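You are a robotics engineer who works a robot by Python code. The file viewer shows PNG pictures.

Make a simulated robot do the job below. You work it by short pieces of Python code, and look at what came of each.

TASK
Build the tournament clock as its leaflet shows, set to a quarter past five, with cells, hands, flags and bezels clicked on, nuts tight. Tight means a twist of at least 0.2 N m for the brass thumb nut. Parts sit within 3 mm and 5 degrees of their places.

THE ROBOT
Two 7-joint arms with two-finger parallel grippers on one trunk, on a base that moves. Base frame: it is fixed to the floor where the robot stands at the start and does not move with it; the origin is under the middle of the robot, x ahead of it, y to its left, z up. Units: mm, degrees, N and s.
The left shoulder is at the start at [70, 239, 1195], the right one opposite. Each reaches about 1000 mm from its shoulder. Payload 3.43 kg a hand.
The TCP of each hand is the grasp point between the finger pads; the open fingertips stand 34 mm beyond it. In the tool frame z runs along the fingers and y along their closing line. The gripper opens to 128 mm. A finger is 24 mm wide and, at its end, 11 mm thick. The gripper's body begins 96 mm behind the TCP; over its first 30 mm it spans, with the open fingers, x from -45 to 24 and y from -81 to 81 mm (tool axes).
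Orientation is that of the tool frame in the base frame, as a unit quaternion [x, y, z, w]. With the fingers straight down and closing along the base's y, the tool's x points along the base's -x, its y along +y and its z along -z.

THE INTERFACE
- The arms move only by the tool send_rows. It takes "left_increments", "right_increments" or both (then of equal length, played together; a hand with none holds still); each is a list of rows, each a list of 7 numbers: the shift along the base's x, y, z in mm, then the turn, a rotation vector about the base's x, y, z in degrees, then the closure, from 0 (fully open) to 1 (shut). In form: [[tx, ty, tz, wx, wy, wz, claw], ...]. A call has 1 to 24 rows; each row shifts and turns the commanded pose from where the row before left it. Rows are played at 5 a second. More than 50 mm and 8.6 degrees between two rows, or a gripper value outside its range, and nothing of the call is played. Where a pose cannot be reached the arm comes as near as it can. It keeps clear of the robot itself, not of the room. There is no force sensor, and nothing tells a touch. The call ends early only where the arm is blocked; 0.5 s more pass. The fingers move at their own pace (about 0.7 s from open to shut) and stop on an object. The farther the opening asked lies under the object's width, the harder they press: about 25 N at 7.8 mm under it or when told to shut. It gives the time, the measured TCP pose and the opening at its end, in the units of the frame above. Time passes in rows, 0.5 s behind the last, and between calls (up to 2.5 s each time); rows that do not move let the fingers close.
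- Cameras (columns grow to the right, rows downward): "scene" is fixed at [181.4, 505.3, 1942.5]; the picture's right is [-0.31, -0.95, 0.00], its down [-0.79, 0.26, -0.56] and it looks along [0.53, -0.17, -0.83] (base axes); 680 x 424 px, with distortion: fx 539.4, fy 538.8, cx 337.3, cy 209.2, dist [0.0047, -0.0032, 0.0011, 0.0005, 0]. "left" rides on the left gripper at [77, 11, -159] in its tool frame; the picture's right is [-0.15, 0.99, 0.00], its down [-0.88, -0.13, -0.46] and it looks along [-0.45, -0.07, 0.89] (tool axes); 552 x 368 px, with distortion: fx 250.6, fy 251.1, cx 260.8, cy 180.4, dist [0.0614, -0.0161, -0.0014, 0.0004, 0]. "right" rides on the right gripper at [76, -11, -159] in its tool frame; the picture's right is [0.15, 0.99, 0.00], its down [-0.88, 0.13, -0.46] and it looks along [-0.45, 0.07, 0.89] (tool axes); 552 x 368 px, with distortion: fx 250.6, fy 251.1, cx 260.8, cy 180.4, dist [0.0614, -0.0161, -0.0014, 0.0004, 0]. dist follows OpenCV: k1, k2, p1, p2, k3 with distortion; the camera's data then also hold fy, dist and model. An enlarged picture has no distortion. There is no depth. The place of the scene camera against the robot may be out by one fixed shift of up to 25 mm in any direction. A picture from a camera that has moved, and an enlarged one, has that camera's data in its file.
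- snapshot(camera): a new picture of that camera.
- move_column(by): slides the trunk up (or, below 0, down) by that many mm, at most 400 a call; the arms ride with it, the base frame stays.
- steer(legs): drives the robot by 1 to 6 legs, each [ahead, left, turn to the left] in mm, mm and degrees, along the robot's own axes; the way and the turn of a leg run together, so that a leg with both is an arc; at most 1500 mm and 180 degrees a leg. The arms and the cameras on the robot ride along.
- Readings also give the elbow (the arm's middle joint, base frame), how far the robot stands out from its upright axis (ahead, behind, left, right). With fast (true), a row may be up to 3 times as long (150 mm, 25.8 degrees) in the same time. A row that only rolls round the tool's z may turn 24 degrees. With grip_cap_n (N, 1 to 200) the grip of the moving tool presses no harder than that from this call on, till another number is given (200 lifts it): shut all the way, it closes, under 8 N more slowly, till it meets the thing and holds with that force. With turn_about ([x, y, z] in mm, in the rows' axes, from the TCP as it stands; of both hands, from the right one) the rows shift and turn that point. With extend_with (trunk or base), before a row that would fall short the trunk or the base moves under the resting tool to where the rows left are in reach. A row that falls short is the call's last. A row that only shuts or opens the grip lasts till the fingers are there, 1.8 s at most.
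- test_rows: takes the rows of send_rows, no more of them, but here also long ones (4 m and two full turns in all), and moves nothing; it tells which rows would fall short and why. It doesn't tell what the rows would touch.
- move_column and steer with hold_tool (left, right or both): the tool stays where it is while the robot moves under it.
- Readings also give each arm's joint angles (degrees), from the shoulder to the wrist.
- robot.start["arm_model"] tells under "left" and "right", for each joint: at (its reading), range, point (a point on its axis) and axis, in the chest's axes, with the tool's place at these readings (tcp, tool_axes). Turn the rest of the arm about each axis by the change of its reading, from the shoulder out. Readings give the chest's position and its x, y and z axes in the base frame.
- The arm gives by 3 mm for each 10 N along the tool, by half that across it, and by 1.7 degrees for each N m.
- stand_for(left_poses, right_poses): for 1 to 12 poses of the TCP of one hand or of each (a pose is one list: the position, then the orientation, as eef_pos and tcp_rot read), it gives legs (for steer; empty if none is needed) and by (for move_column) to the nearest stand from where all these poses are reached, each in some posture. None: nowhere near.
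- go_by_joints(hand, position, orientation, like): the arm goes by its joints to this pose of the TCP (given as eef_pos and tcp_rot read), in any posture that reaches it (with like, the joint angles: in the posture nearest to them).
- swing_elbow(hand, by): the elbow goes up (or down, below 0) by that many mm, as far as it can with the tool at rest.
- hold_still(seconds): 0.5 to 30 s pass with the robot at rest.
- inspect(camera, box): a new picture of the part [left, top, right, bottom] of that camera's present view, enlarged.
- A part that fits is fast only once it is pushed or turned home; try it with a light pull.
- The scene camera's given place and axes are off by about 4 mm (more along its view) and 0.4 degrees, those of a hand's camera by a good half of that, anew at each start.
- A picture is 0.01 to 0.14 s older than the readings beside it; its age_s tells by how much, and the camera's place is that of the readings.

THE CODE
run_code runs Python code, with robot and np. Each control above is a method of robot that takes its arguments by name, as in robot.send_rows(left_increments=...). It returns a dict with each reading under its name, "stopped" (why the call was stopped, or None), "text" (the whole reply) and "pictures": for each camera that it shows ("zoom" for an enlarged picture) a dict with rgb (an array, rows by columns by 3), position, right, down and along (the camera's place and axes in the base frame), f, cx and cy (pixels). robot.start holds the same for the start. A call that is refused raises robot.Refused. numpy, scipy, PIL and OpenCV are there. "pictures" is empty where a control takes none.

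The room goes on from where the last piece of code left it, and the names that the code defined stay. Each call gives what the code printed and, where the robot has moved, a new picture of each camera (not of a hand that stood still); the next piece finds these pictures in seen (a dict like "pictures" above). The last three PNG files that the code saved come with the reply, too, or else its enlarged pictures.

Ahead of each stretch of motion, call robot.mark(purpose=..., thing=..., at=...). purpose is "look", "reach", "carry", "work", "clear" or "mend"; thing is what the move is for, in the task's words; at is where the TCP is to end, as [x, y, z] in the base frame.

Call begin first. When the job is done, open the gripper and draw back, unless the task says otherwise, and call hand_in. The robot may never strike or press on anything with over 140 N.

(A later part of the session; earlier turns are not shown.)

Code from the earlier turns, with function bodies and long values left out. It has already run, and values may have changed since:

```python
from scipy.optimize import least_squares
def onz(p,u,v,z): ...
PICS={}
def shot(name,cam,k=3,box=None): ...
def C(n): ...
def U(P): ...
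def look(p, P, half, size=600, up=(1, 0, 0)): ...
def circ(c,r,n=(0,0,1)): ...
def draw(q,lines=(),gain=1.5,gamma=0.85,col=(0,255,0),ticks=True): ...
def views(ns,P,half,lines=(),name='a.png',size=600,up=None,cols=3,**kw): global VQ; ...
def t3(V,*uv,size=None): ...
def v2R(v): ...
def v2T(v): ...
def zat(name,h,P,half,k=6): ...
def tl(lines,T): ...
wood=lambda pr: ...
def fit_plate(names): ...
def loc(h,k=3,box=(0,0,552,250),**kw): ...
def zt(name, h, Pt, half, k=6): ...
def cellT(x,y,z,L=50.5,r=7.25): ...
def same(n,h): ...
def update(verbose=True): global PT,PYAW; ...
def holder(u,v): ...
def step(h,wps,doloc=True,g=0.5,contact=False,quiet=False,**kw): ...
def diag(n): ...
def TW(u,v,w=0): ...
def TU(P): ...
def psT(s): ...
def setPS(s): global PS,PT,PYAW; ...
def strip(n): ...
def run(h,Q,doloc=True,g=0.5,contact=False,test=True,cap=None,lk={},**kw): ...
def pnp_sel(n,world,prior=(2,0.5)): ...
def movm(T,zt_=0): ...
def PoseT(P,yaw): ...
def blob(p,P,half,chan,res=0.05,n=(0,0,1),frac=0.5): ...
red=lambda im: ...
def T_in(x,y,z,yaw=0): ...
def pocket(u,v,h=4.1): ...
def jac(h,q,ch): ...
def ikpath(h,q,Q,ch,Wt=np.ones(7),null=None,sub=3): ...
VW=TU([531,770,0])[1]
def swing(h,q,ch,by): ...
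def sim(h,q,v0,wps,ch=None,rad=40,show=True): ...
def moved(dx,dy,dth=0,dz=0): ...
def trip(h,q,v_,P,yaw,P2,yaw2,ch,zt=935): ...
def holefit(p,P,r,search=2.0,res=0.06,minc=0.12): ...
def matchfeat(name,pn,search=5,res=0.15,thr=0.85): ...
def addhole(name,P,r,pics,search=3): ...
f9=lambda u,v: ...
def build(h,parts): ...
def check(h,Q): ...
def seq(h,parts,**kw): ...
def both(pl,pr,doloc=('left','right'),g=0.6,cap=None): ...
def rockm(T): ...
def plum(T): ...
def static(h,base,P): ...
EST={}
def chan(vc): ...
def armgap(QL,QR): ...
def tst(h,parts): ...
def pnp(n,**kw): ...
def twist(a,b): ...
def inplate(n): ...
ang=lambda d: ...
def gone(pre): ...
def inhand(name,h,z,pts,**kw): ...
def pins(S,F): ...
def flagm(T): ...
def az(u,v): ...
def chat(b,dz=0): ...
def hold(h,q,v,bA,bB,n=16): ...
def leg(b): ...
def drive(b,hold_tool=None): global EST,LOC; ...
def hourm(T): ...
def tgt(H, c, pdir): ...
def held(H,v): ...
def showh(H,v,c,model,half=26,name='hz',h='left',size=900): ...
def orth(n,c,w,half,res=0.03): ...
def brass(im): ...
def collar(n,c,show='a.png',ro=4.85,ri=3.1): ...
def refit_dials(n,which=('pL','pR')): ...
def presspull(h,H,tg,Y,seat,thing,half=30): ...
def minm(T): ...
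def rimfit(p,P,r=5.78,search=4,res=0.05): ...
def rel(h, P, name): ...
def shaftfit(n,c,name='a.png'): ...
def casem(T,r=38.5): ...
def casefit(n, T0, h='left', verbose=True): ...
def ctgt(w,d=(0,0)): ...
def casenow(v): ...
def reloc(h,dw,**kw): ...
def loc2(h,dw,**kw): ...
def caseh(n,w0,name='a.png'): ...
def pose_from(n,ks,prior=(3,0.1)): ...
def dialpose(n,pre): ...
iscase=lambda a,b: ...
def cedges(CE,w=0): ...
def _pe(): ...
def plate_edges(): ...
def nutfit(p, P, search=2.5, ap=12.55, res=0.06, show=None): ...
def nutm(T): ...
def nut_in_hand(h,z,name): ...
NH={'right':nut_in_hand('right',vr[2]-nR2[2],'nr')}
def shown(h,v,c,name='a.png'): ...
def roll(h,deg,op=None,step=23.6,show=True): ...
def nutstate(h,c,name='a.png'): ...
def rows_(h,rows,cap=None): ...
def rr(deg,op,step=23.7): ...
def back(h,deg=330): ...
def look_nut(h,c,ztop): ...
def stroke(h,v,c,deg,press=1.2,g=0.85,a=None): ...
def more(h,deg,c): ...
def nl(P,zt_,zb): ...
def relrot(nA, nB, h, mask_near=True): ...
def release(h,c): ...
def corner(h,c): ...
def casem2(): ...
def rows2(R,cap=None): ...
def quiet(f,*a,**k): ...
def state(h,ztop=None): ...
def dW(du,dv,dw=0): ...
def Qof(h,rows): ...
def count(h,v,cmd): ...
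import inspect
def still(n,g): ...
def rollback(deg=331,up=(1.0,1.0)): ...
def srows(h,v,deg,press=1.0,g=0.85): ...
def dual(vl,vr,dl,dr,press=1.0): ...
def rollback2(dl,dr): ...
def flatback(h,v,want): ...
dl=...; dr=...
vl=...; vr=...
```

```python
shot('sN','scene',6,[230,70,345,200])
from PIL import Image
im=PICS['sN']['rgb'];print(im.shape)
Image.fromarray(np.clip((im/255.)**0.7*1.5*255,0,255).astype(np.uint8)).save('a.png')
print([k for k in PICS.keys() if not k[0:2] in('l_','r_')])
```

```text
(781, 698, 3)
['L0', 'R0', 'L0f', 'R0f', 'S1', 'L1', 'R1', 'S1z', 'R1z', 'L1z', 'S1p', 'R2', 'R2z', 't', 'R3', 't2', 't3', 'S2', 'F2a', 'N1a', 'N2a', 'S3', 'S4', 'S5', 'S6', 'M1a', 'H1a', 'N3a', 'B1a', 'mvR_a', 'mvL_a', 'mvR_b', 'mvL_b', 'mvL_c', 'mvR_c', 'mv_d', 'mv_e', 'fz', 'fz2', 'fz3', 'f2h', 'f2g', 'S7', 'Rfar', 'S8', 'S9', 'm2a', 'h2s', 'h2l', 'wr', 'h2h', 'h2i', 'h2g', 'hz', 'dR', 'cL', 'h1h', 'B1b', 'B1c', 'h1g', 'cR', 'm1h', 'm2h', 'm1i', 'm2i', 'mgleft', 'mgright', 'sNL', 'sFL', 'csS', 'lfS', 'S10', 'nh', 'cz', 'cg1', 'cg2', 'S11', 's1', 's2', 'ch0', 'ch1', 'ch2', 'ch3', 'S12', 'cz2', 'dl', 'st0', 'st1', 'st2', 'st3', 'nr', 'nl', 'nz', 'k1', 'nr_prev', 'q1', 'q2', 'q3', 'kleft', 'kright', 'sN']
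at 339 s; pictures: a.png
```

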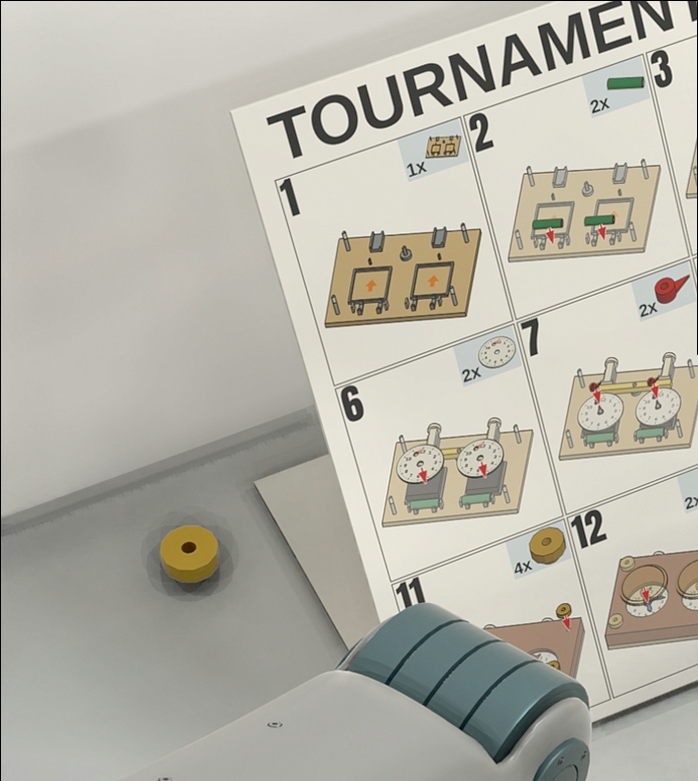

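```python
p=C('sN')
print('nut top',onz(p,188,547,817.6))
for uv in [(254,482),(326,456),(340,640),(3,531),(312,414),(3,515),(312,407)]: print(uv,onz(p,*uv,801.5))
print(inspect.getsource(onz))
# leaflet's left edge on the upright plane through the foot's left edge
A=onz(p,254,482,802.5);B=onz(p,340,640,802.5);d=(A-B)/np.linalg.norm(A-B);n=np.array([-d[1],d[0],0]);print(A,B,np.degrees(np.arctan2(d[1],d[0])))
for uv in [(231,111),(300,355),(375,610)]:
    X=onz(p,*uv,800);o=p['position'];r=X-o;t=((A-o)@n)/(r@n);print(uv,o+t*r)
print('nut to side plane',(onz(p,188,547,817.6)-A)@n)
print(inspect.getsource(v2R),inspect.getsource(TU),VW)
```

```text
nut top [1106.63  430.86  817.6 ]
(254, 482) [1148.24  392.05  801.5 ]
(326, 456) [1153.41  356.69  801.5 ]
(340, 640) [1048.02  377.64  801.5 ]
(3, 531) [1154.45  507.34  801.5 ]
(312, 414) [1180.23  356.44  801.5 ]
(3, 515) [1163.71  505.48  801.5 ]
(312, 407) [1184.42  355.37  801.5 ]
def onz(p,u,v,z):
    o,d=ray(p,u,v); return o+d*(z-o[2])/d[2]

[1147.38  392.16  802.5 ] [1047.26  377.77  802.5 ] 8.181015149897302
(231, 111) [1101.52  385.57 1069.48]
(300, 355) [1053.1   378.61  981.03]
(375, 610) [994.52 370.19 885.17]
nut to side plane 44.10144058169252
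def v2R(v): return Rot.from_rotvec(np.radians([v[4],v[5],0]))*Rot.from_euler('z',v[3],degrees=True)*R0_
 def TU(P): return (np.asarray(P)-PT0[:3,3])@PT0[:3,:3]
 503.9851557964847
at 339 s; pictures: none, as the robot has not moved
```

```python
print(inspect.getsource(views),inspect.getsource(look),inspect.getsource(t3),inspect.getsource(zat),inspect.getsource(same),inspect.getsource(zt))
for n in ['B1a','B1b','B1c']: print(n,C(n)['position'],PICS[n]['rgb'].shape)
views(['B1a','B1b','B1c'],[836,670,808],62,size=640,name='a.png')
shot('sB2','scene',6,[555,30,615,80]);shot('sB1','scene',6,[155,245,220,300])
views(['sB2','Rfar'],[1232,-641,808],80,size=700,name='b.png')
```

```text
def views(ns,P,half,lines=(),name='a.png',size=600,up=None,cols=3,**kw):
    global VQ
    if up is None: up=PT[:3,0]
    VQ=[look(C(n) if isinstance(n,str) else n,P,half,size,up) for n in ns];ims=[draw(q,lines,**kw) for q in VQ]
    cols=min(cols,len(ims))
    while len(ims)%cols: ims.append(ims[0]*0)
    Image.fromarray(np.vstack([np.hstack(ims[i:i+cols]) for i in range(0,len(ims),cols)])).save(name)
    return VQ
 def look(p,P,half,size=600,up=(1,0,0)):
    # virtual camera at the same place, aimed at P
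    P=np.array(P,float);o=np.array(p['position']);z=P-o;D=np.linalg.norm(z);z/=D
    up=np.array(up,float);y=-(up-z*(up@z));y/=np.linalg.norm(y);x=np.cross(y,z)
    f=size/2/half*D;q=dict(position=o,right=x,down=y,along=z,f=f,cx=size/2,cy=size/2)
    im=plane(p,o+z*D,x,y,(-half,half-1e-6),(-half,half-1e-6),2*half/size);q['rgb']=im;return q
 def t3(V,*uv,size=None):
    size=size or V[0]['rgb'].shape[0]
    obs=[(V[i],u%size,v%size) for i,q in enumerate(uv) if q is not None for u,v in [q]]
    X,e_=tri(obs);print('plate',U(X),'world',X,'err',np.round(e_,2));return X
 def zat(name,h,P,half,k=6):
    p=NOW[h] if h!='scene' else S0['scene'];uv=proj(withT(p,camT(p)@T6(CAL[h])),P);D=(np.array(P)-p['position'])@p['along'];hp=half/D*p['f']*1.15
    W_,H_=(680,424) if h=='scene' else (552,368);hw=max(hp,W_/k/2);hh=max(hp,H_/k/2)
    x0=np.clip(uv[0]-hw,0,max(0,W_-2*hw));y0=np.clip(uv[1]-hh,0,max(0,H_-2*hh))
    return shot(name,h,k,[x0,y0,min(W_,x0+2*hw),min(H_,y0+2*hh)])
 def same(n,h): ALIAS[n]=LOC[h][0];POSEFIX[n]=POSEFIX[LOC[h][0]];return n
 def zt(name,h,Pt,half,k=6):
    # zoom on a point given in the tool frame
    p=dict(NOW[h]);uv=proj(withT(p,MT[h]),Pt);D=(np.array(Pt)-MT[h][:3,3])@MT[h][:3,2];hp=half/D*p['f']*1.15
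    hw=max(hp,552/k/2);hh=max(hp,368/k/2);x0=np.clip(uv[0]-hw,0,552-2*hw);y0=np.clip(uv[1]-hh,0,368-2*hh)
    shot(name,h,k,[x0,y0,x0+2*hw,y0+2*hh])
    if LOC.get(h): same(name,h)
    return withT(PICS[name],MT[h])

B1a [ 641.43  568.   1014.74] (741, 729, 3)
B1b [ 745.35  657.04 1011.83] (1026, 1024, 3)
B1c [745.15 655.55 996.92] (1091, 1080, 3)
at 339 s; pictures: a.png, b.png
```

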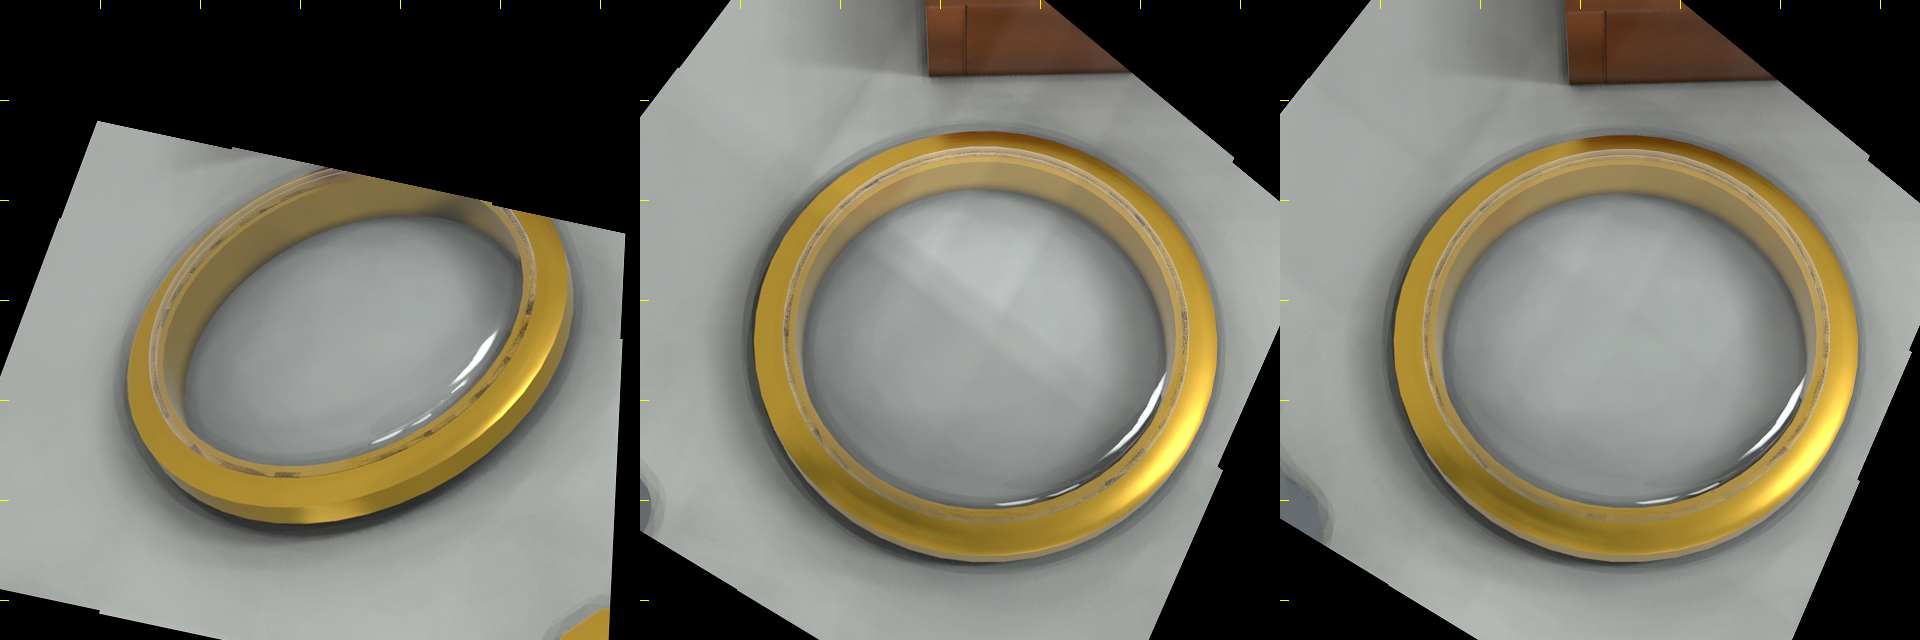

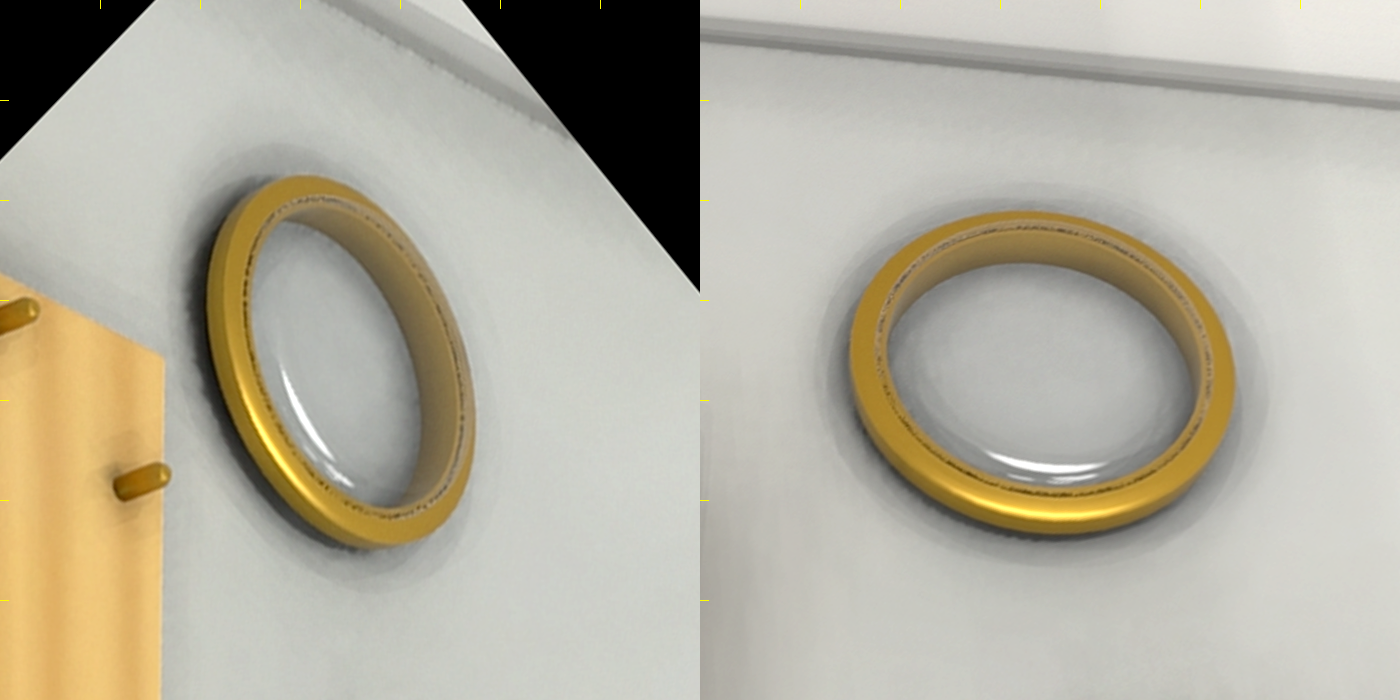

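```python
VB=views(['B1a','B1b'],[832,666,808],52,size=1000,name='a.png',gain=1.6)
VB2=views(['sB2','Rfar'],[1232,-641,808],55,size=1000,name='b.png',gain=1.4)
```

```text
at 339 s; pictures: a.png, b.png
```

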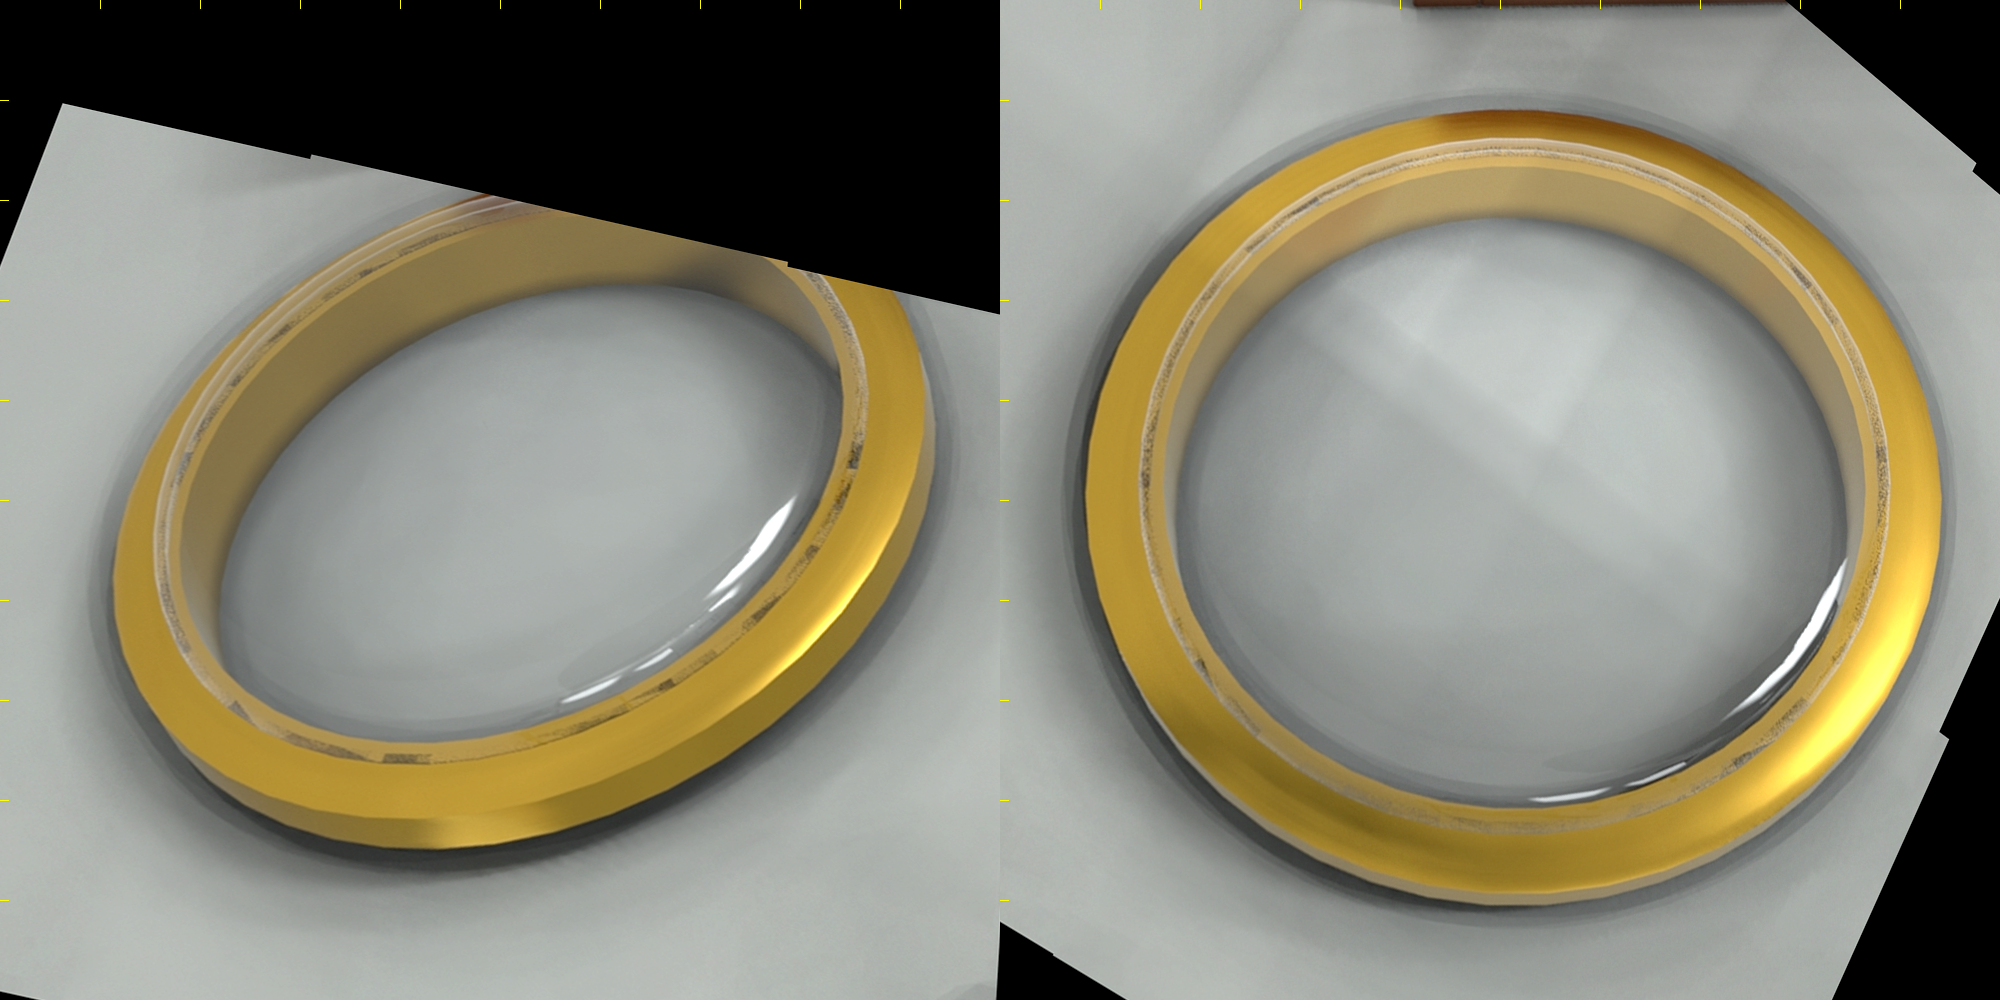

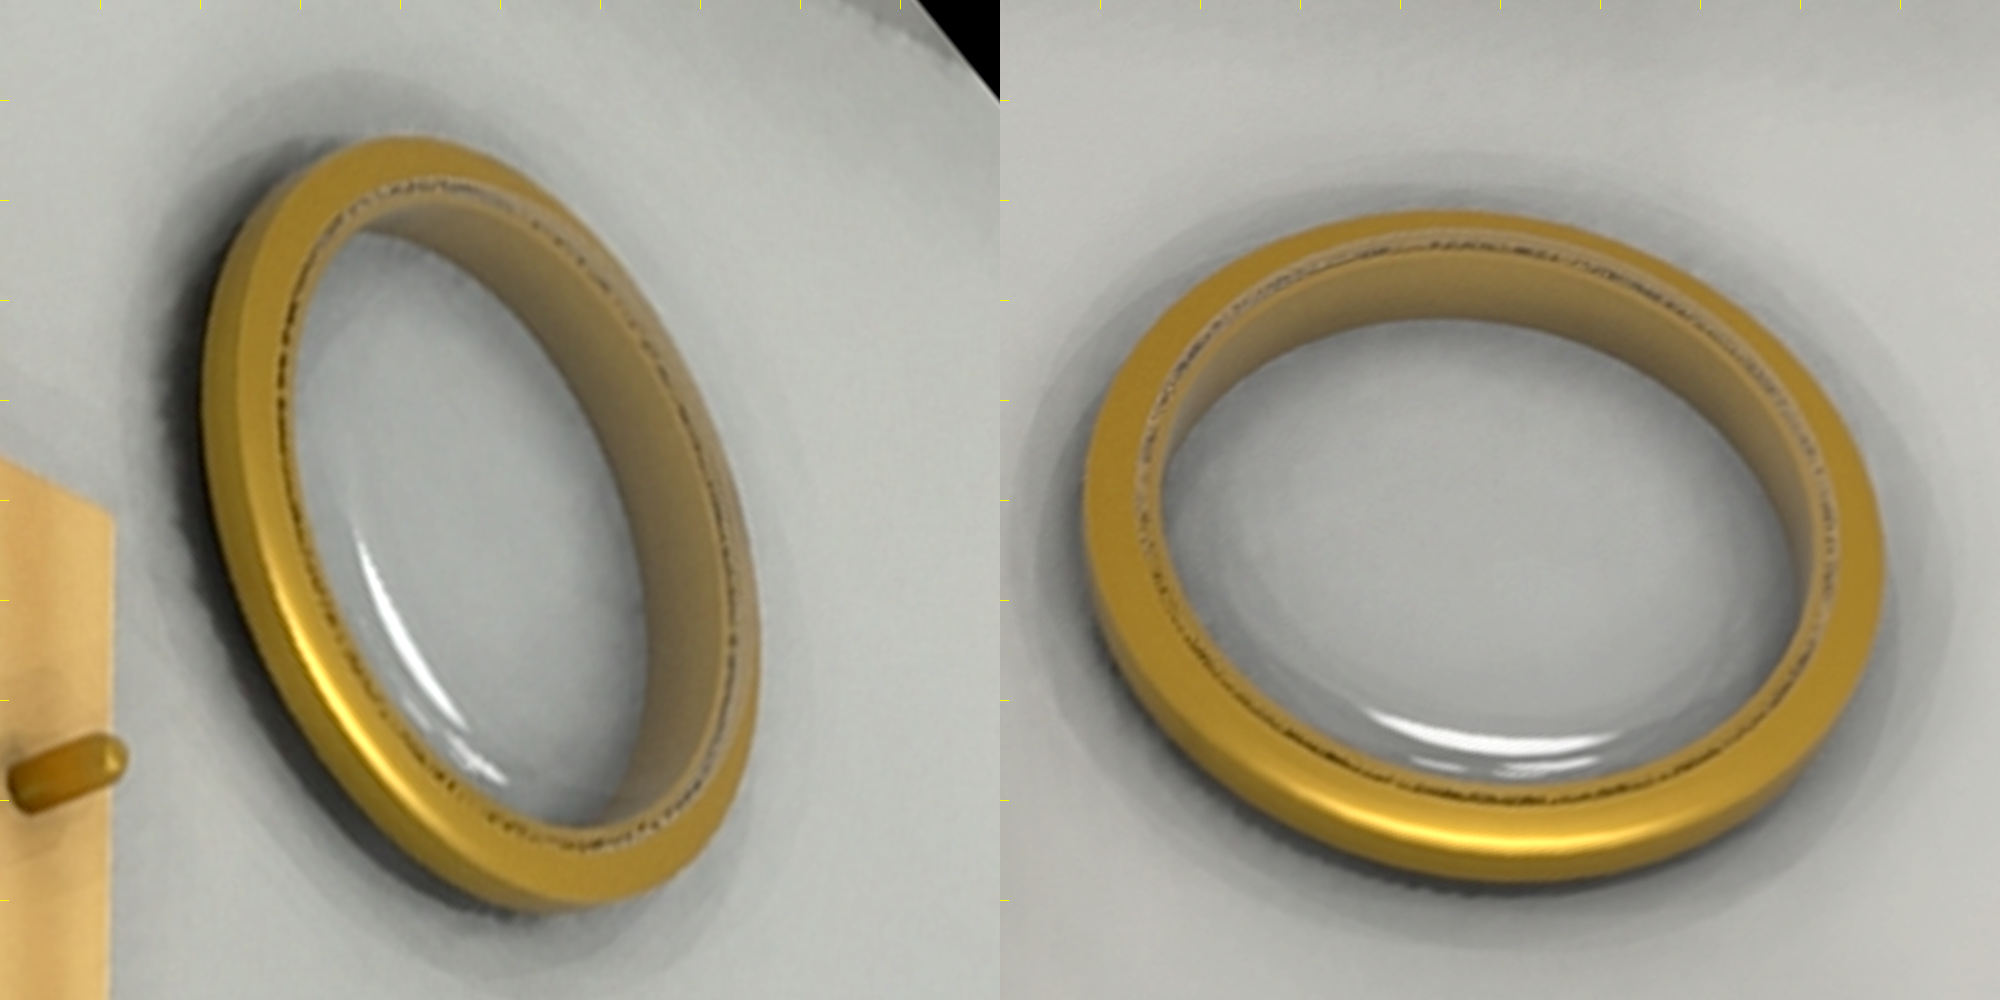

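```python
pts={0:dict(ib=[(221,600),(240,530),(330,405),(400,350),(500,300),(600,284),(700,295),(780,325)],
 it=[(300,722),(400,742),(500,735),(600,705),(700,650),(790,560),(835,470),(843,400),(180,560),(260,380),(350,300),(450,245)],
 ot=[(113,580),(130,660),(180,735),(260,787),(350,812),(440,819),(530,806),(620,782),(710,735),(800,660),(870,580),(915,490),(925,420),(140,470)],
 ob=[(200,778),(270,818),(350,842),(440,849),(540,838),(630,810),(720,760),(810,690),(880,605),(925,510),(935,440)]),
 1:dict(ib=[(178,500),(215,380),(300,285),(400,233),(500,217),(600,228),(700,272),(790,360),(845,490)],
 it=[(165,480),(510,166),(866,490),(510,806),(300,738),(720,745)],ot=[(86,490),(510,110),(941,500),(510,891),(210,215),(800,200)],ob=[(510,905),(350,878),(680,872)])}
def ringres(x):
    # x: cx,cy per view ; r_in, r_out, h_top, h_ot, h_ob
    out=[]
    for i,D in pts.items():
        c=x[2*i:2*i+2];ri,ro,ht,hot,hob=x[4:9]
        for k,(r,z) in dict(ib=(ri,0),it=(ri,ht),ot=(ro,hot),ob=(ro,hob)).items():
            for uv in D[k]: out.append(np.linalg.norm(onz(VB[i],*uv,800.6+z)[:2]-c)-r)
    return np.array(out)
r=least_squares(ringres,[832,666,832,666,35.5,44,13,10,6],loss='soft_l1',f_scale=0.2);print(r.x,np.abs(r.fun).max(),r.fun.std())
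x=r.x
def bez(T,G): 
    ri,ro,ht,hot,hob=G;return tl(circ((0,0,0),ri)+circ((0,0,ht),ri)+circ((0,0,hot),ro)+circ((0,0,hob),ro),T)
G=x[4:9]
Image.fromarray(np.hstack([draw(VB[i],bez(T_in(*x[2*i:2*i+2],800.6),G),gain=1.4) for i in (0,1)])).save('a.png')
```

```text
[834.27 664.83 834.67 664.88  35.93  44.16  10.59   9.71   4.99] 1.1203676336297406 0.3186282871408121
at 339 s; pictures: a.png
```

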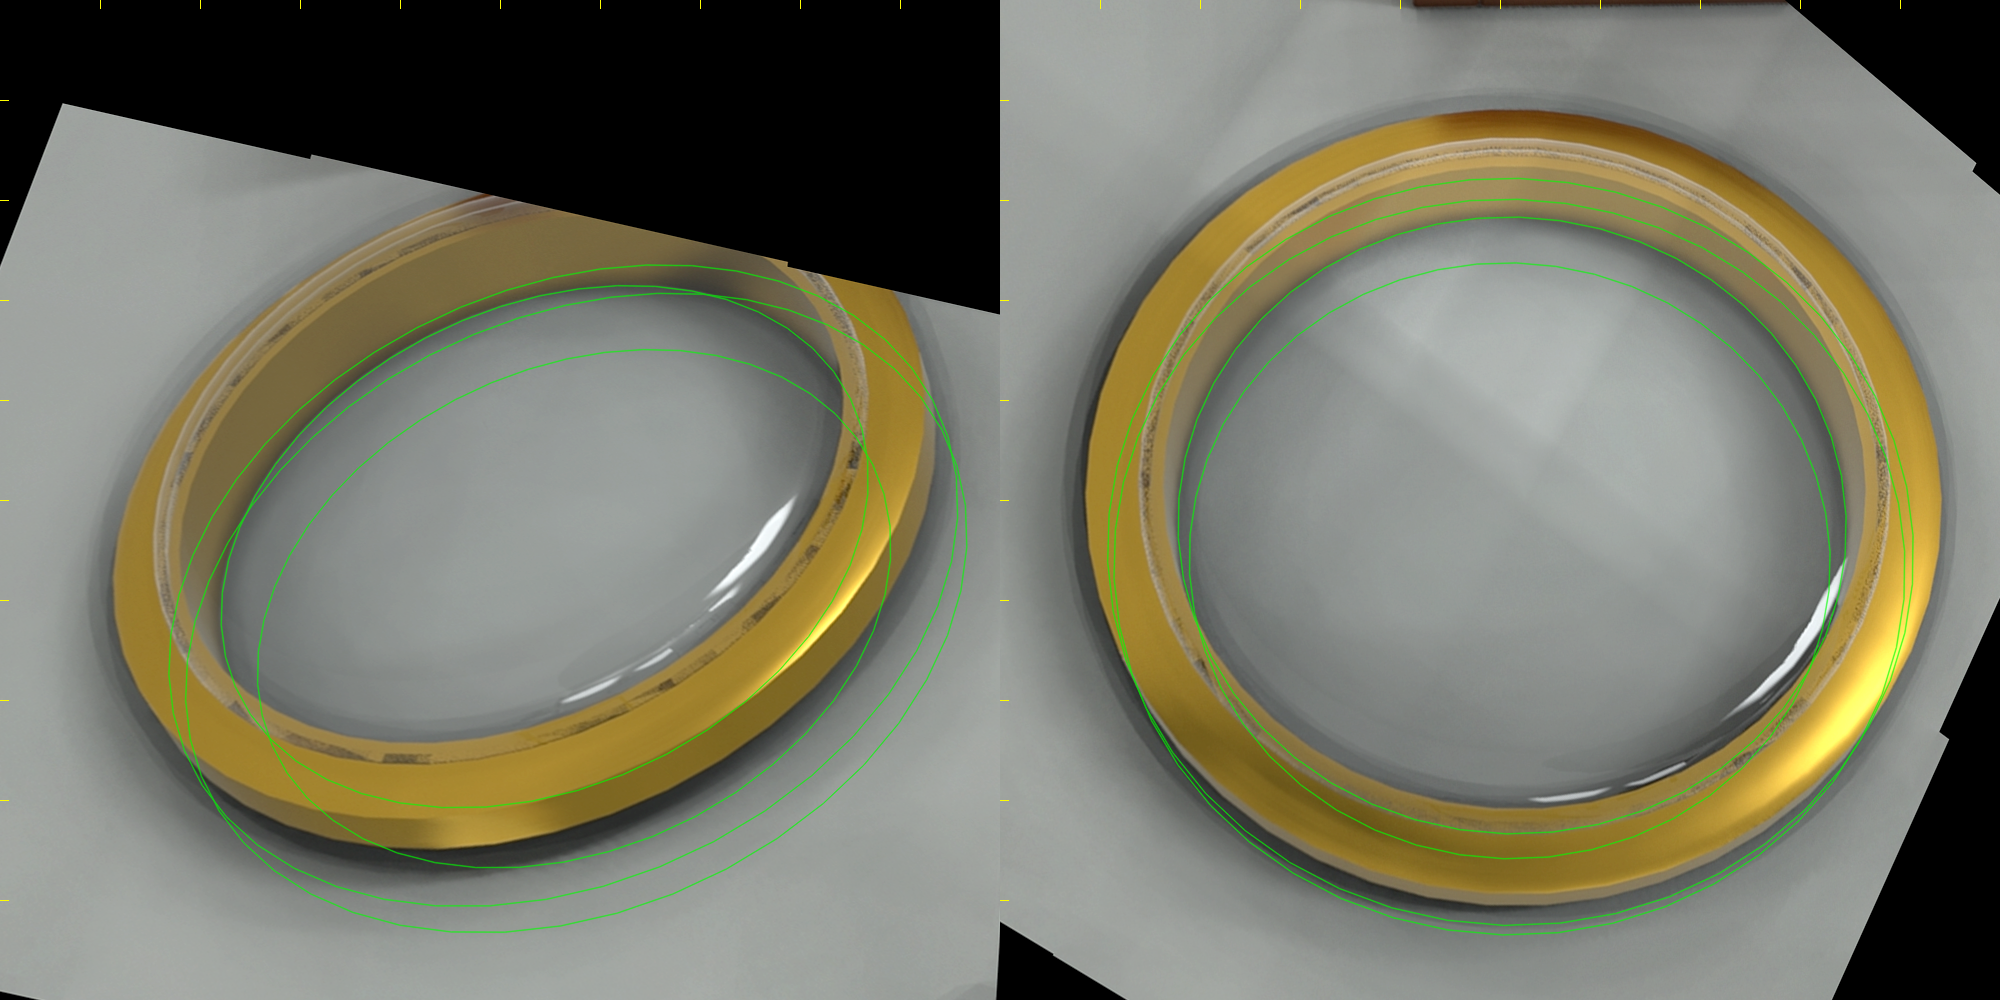

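```python
def Tr(x,y,z): T=np.eye(4);T[:3,3]=x,y,z;return T
Image.fromarray(np.hstack([draw(VB[i],bez(Tr(*x[2*i:2*i+2],800.6),G),gain=1.4) for i in (0,1)])).save('a.png')
pts2={0:dict(ib=[(400,238),(500,300),(580,410),(635,550),(647,680),(630,780)],it=[(296,400),(315,570),(380,710),(480,805),(580,828),(350,232)],ot=[(400,136),(520,180),(640,320),(760,660),(720,850),(600,908),(238,400),(260,580)],ob=[(202,400),(225,580),(300,745),(400,860),(500,906)]),
 1:dict(ib=[(200,425),(300,345),(440,317),(600,345),(720,420),(790,540)],it=[(162,520),(250,690),(500,785),(700,750),(800,610),(450,255)],ot=[(84,510),(200,290),(440,209),(700,275),(884,560)],ob=[(200,787),(350,855),(520,881),(700,840),(820,740)])}
def rr2(x):
    out=[]
    for i,D in pts2.items():
        c=x[2*i:2*i+2];ri,ro,ht,hot,hob=x[4:9]
        for k,(r,z) in dict(ib=(ri,0),it=(ri,ht),ot=(ro,hot),ob=(ro,hob)).items():
            for uv in D[k]: out.append(np.linalg.norm(onz(VB2[i],*uv,800.6+z)[:2]-c)-r)
    return np.array(out)
r2=least_squares(rr2,[1232,-641,1232,-641,*G],loss='soft_l1',f_scale=0.2);print(r2.x,r2.fun.std());x2=r2.x
Image.fromarray(np.hstack([draw(VB2[i],bez(Tr(*x2[2*i:2*i+2],800.6),x2[4:]),gain=1.4) for i in (0,1)])).save('b.png')
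```

```text
[1227.18 -639.29 1227.58 -640.1    36.35   44.07   10.45    9.53    4.24] 0.7391040396861378
at 339 s; pictures: a.png, b.png
```

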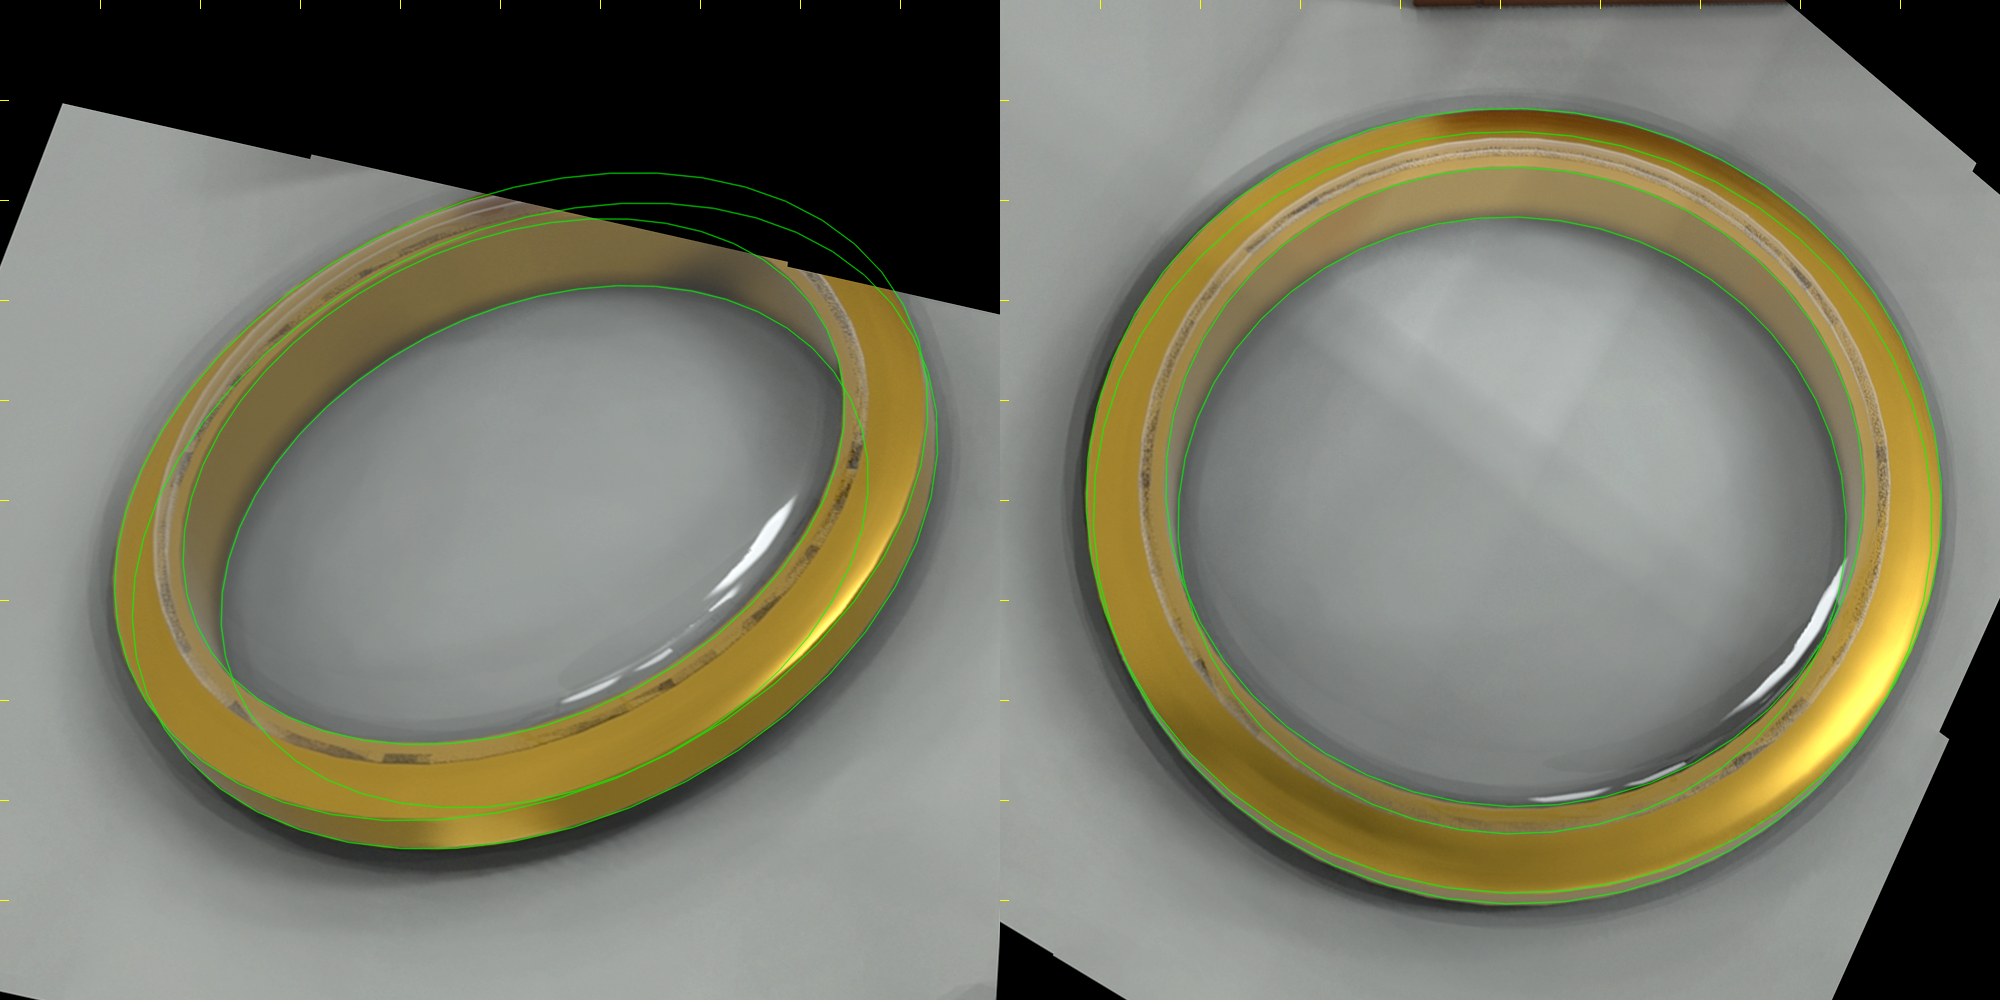

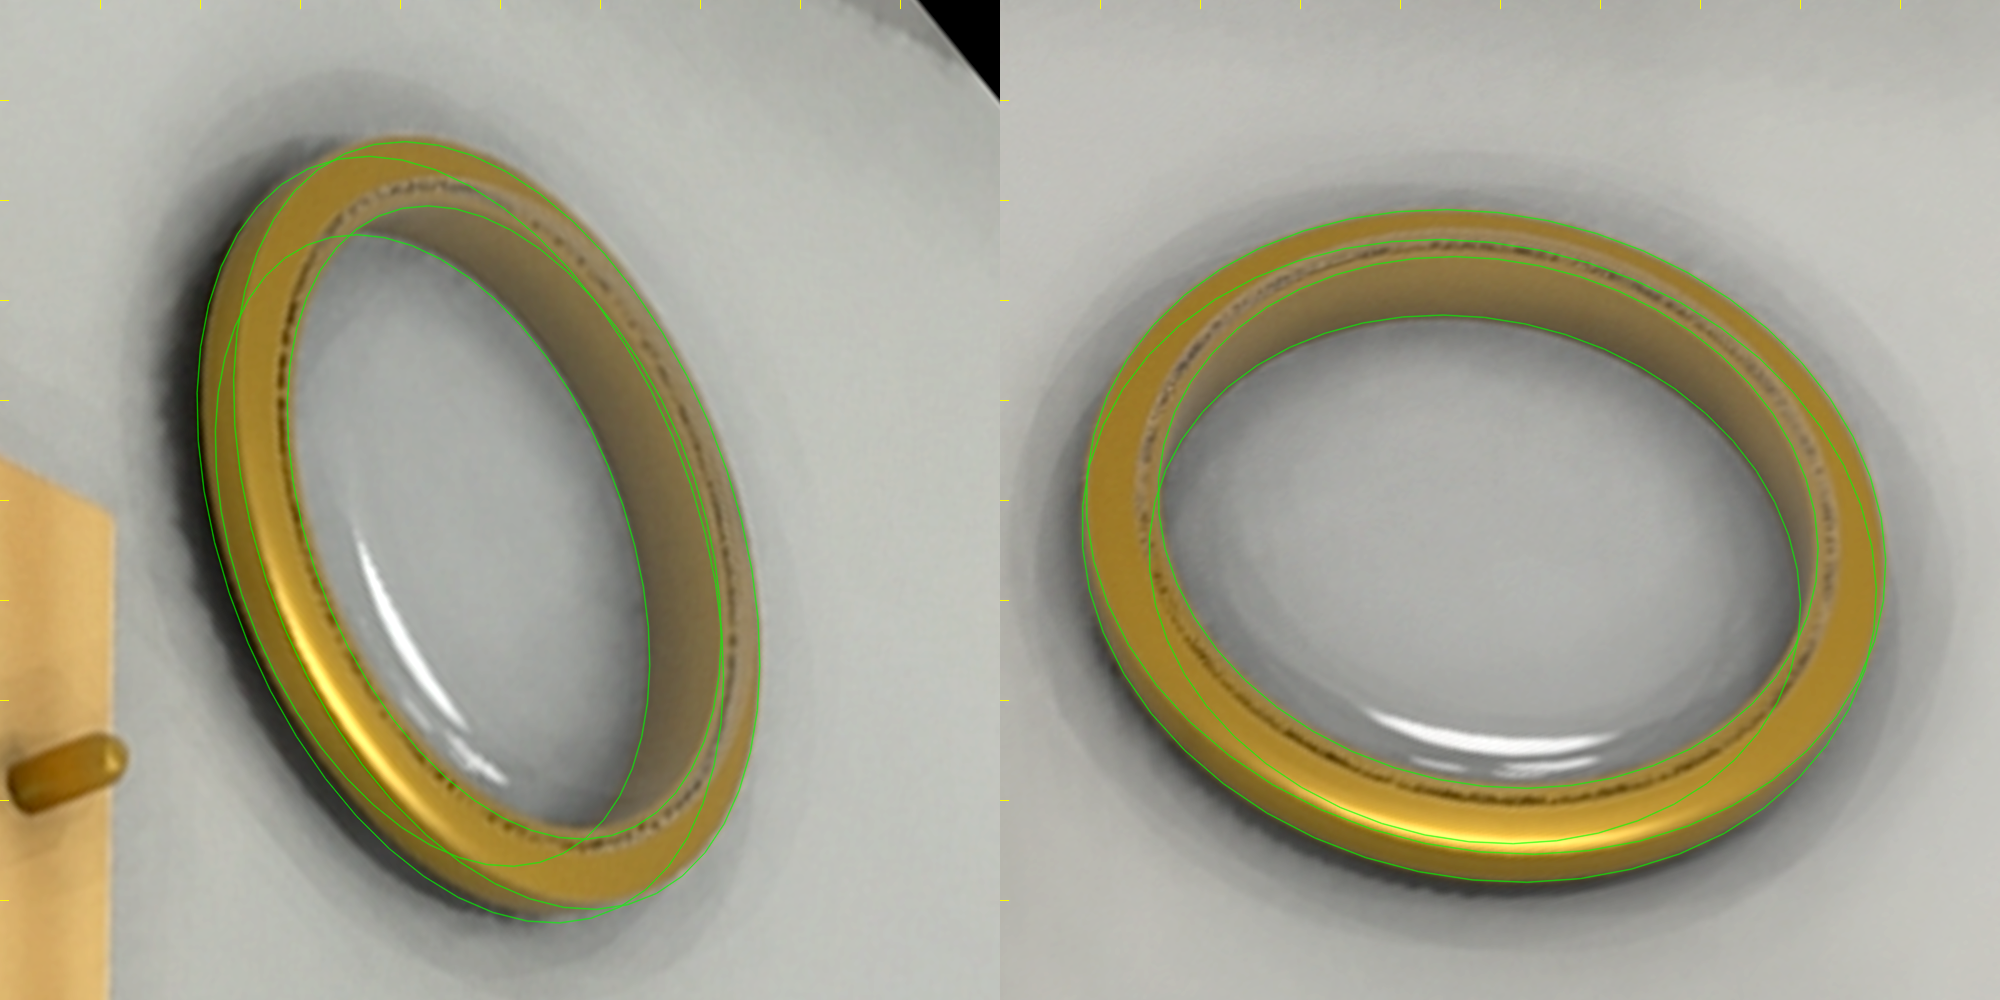

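```python
BG=np.array([36.0,44.2,10.7,9.7,5.0]);B1=np.array([834.5,664.9]);B2=np.array([1227.5,-640.0])
def boxl(x,y,z):
    P=np.array([[a,b,c] for a in x for b in y for c in z],float);E=[(0,1),(2,3),(4,5),(6,7),(0,2),(1,3),(4,6),(5,7),(0,4),(1,5),(2,6),(3,7)]
    return [P[list(e)] for e in E]
def handl(h):
    s=1 if h=='left' else -1
    return boxl((-45,24),(-81,81),(-126,-96))+boxl((55,100),(s*11-24,s*11+24),(-190,-150))+circ((0,0,-170),45)+circ((0,0,-236),55)
L=tl(handl('left'),v2T(vl))+tl(handl('right'),v2T(vr))
shot('sH','scene',6,[270,160,470,275])
views(['sH'],v2T(vl)[:3,3]+[0,0,150],150,L,size=900,name='a.png',gain=1.8,up=np.array([0,0,1.]))
views(['sH'],v2T(vr)[:3,3]+[0,0,150],150,L,size=900,name='b.png',gain=1.8,up=np.array([0,0,1.]))
print([(k,PICS[k]['rgb'].shape) for k in ['S1','S2','S3','S4','S5','S6','S7','S8','S9','S10','S11','S12']])
```

```text
[('S1', (1274, 2044, 3)), ('S2', (900, 727, 3)), ('S3', (425, 684, 3)), ('S4', (427, 685, 3)), ('S5', (1274, 2044, 3)), ('S6', (719, 937, 3)), ('S7', (1274, 2044, 3)), ('S8', (659, 966, 3)), ('S9', (1274, 2044, 3)), ('S10', (805, 811, 3)), ('S11', (897, 903, 3)), ('S12', (426, 684, 3))]
at 339 s; pictures: a.png, b.png
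```

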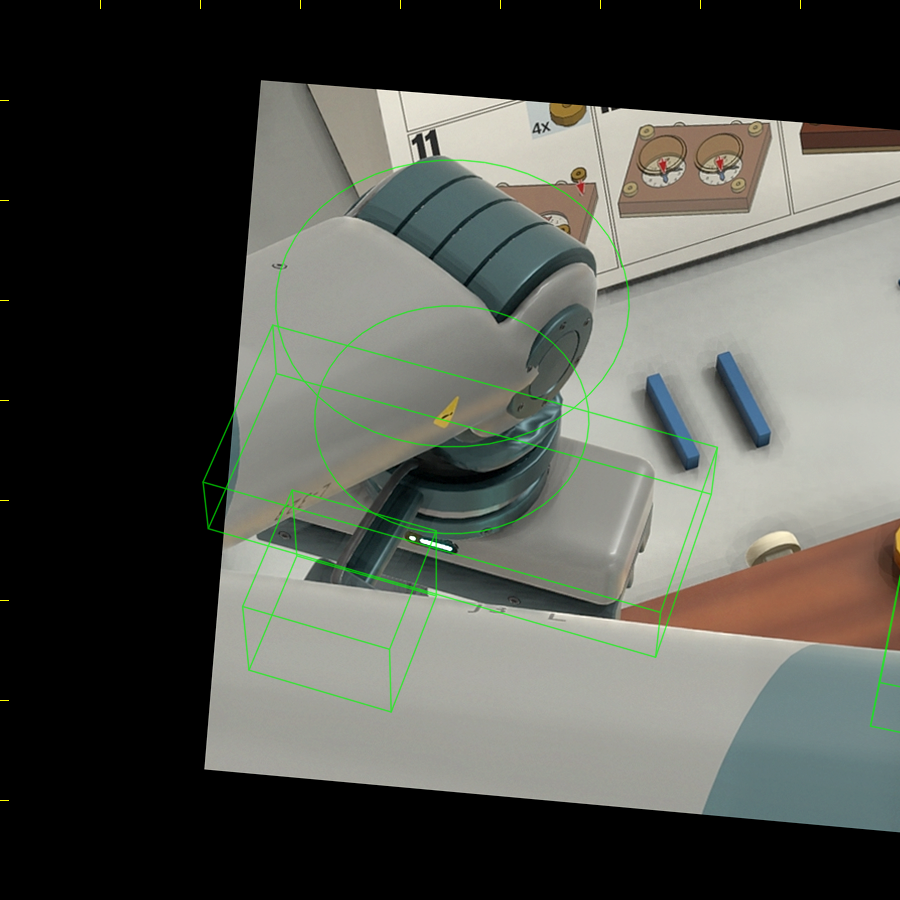

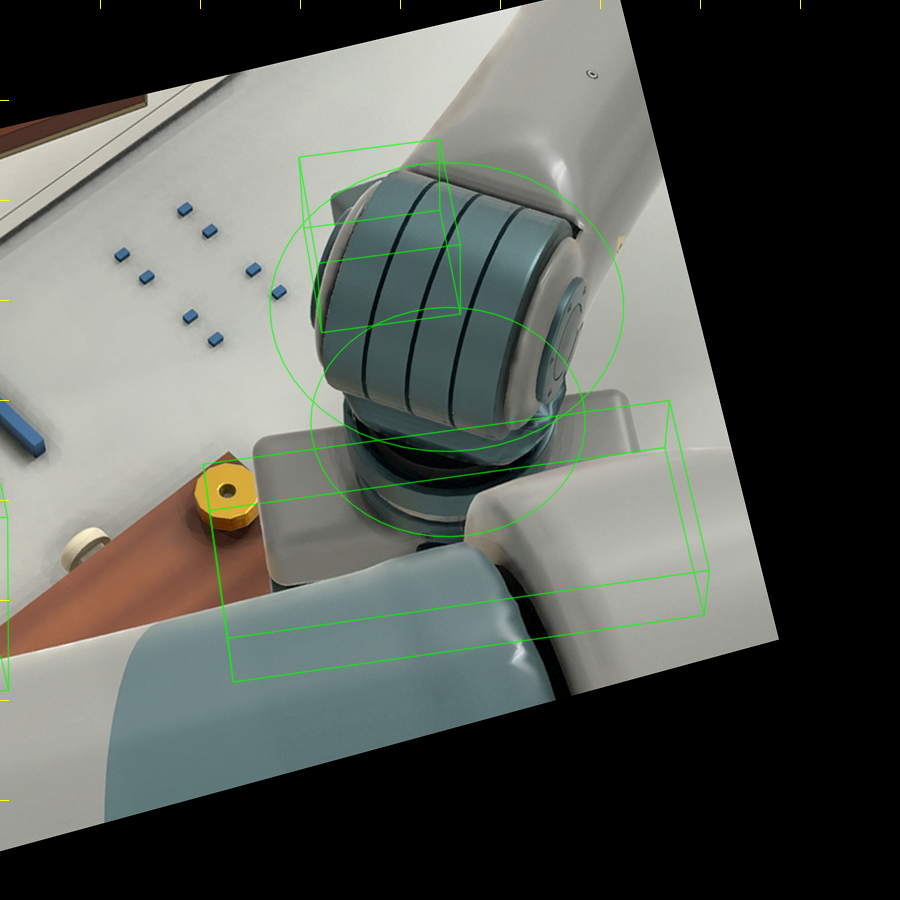

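```python
N2=np.array([1106.7,430.8,817.6])
ex=np.array([np.cos(np.radians(8.3)),np.sin(np.radians(8.3)),0]);ey=np.array([-ex[1],ex[0],0]);ez=np.array([0,0,1.])
zs=np.linspace(801,1070,60);LEAF=np.array([N2*[1,1,0]+ex*(-11.5-(1069.5-z)*0.53+t)+ey*(-44-d)+ez*z for z in zs for d in (0,15,30,50,80,120) for t in (0,4)])
def handboxes(h,op=38):
    s=1 if h=='left' else -1
    return [((-45,30),(-72,72),(-152,-96)),((30,102),(s*11-25,s*11+25),(-195,-145)),((-14,14),(-op/2-20,op/2+20),(-96,0)),((-12,12),(-op/2-12,op/2+12),(0,34)),((-36,36),(-36,36),(-200,-150))]
def clear(h,T,op=38):
    Pt=(LEAF-T[:3,3])@T[:3,:3];dl=[];dw=[]
    for b in handboxes(h,op):
        lo=np.array([x[0] for x in b]);hi=np.array([x[1] for x in b]);dl.append(np.linalg.norm(np.maximum(0,np.maximum(lo-Pt,Pt-hi)),axis=1).min())
        c=np.array([[a,b_,c] for a in b[0] for b_ in b[1] for c in b[2]])@T[:3,:3].T+T[:3,3];dw.append(62-((c-N2)@ex).max())
    dl.append(np.linalg.norm(Pt-[0,0,-236],axis=1).min()-55);dw.append(62-((T@[0,0,-236,1])[:3]-N2)@ex-55)
    return np.array(dl),np.array(dw)
def leanv(tip,yaw,az,tau,back=30):
    # tool whose wrist leans toward azimuth az by tau; 'tip' is the point on the tool axis 'back' mm beyond the TCP
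    a=np.radians(az);rv=tau*np.array([-np.sin(a),np.cos(a)]);v=np.r_[0,0,0,yaw,rv];v[:3]=np.array(tip)-v2R(v).as_matrix()[:,2]*back;return v
for side in (0,180):
  for tau in (15,20,25,30):
    out=[]
    for az in range(110,185,10):
        v=leanv([*N2[:2],810],az+side,az,tau,27);dl,dw=clear('left',v2T(v));out.append('%d:%2.0f/%2.0f'%(az,dl.min(),dw.min()))
    print('camera','upper' if side==0 else 'lower','tau',tau,' '.join(out))
c,a,ap=nutfit(C('sN'),N2);print(a)
```

```text
camera upper tau 15 110: 0/-8 120: 0/-4 130: 4/ 2 140: 4/10 150: 0/11 160: 0/ 8 170: 0/ 6 180: 0/ 7
camera upper tau 20 110: 7/-6 120: 6/ 0 130: 6/ 8 140: 6/17 150: 3/24 160: 0/23 170: 0/22 180: 0/23
camera upper tau 25 110:19/-3 120:17/ 4 130:16/14 140:15/25 150: 8/32 160: 0/35 170: 0/39 180: 0/40
camera upper tau 30 110:35/-1 120:29/ 8 130:25/19 140:22/30 150:12/32 160: 2/35 170: 0/39 180: 0/44
camera lower tau 15 110:19/-11 120:11/-9 130: 3/-5 140: 0/ 1 150: 0/ 8 160: 0/18 170: 0/28 180: 0/40
camera lower tau 20 110:30/-9 120:19/-5 130:11/ 1 140: 4/ 8 150: 0/17 160: 0/28 170: 0/39 180: 0/44
camera lower tau 25 110:40/-6 120:28/-1 130:18/ 7 140:10/16 150: 2/26 160: 0/35 170: 0/39 180: 0/44
camera lower tau 30 110:52/-4 120:38/ 3 130:26/13 140:15/23 150: 6/32 160: 0/35 170: 0/39 180: 0/44
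nut [1105.91  430.79  817.6 ] hole [1106.51  430.75    3.29] angle 11.5 ap 12.49 n 114 rms 0.03
11.468211322534051
at 339 s; pictures: none, as the robot has not moved
```

```python
dl=flatback('left',vl,296);dr=flatback('right',vr,90);print(dl,dr)
if rollback2(dl,dr):
    vl=state('left',46.9);vr=state('right',46.9)
```

```text
330.3751705097406 293.30082098173307
lag 3 30.0
left q [70.4, 63.1, -96.2, 121.4, -110.8, 74.8, 166.2] elbow [508.7, 601.7, 1217.6] open 32.7
right q [87.1, -14.8, -117.4, 110.1, -102.4, 66.1, -123.9] elbow [883.8, -29.0, 1256.2] open 33.1
left l_146 pts 11 tcp [75.84 99.68 67.8 ] yaw 300.08 lag 0.23 | in hand f 0.33 l 0.16 a -0.5 z 20.90 | nut [ 0.23  0.18 46.9 ] angle 299.6 PS [-0.07 -0.94  0.04]
right r_147 pts 6 tcp [-51.72 -98.63  67.39] yaw 87.43 lag -0.03 | in hand f -0.51 l 0.09 a 0.9 z 20.49 | nut [ 0.15  0.1  46.9 ] angle 88.3 PS [ 0.65 -0.02 -0.13]
at 344 s; pictures: scene, right, left, nl.png, nr.png
```

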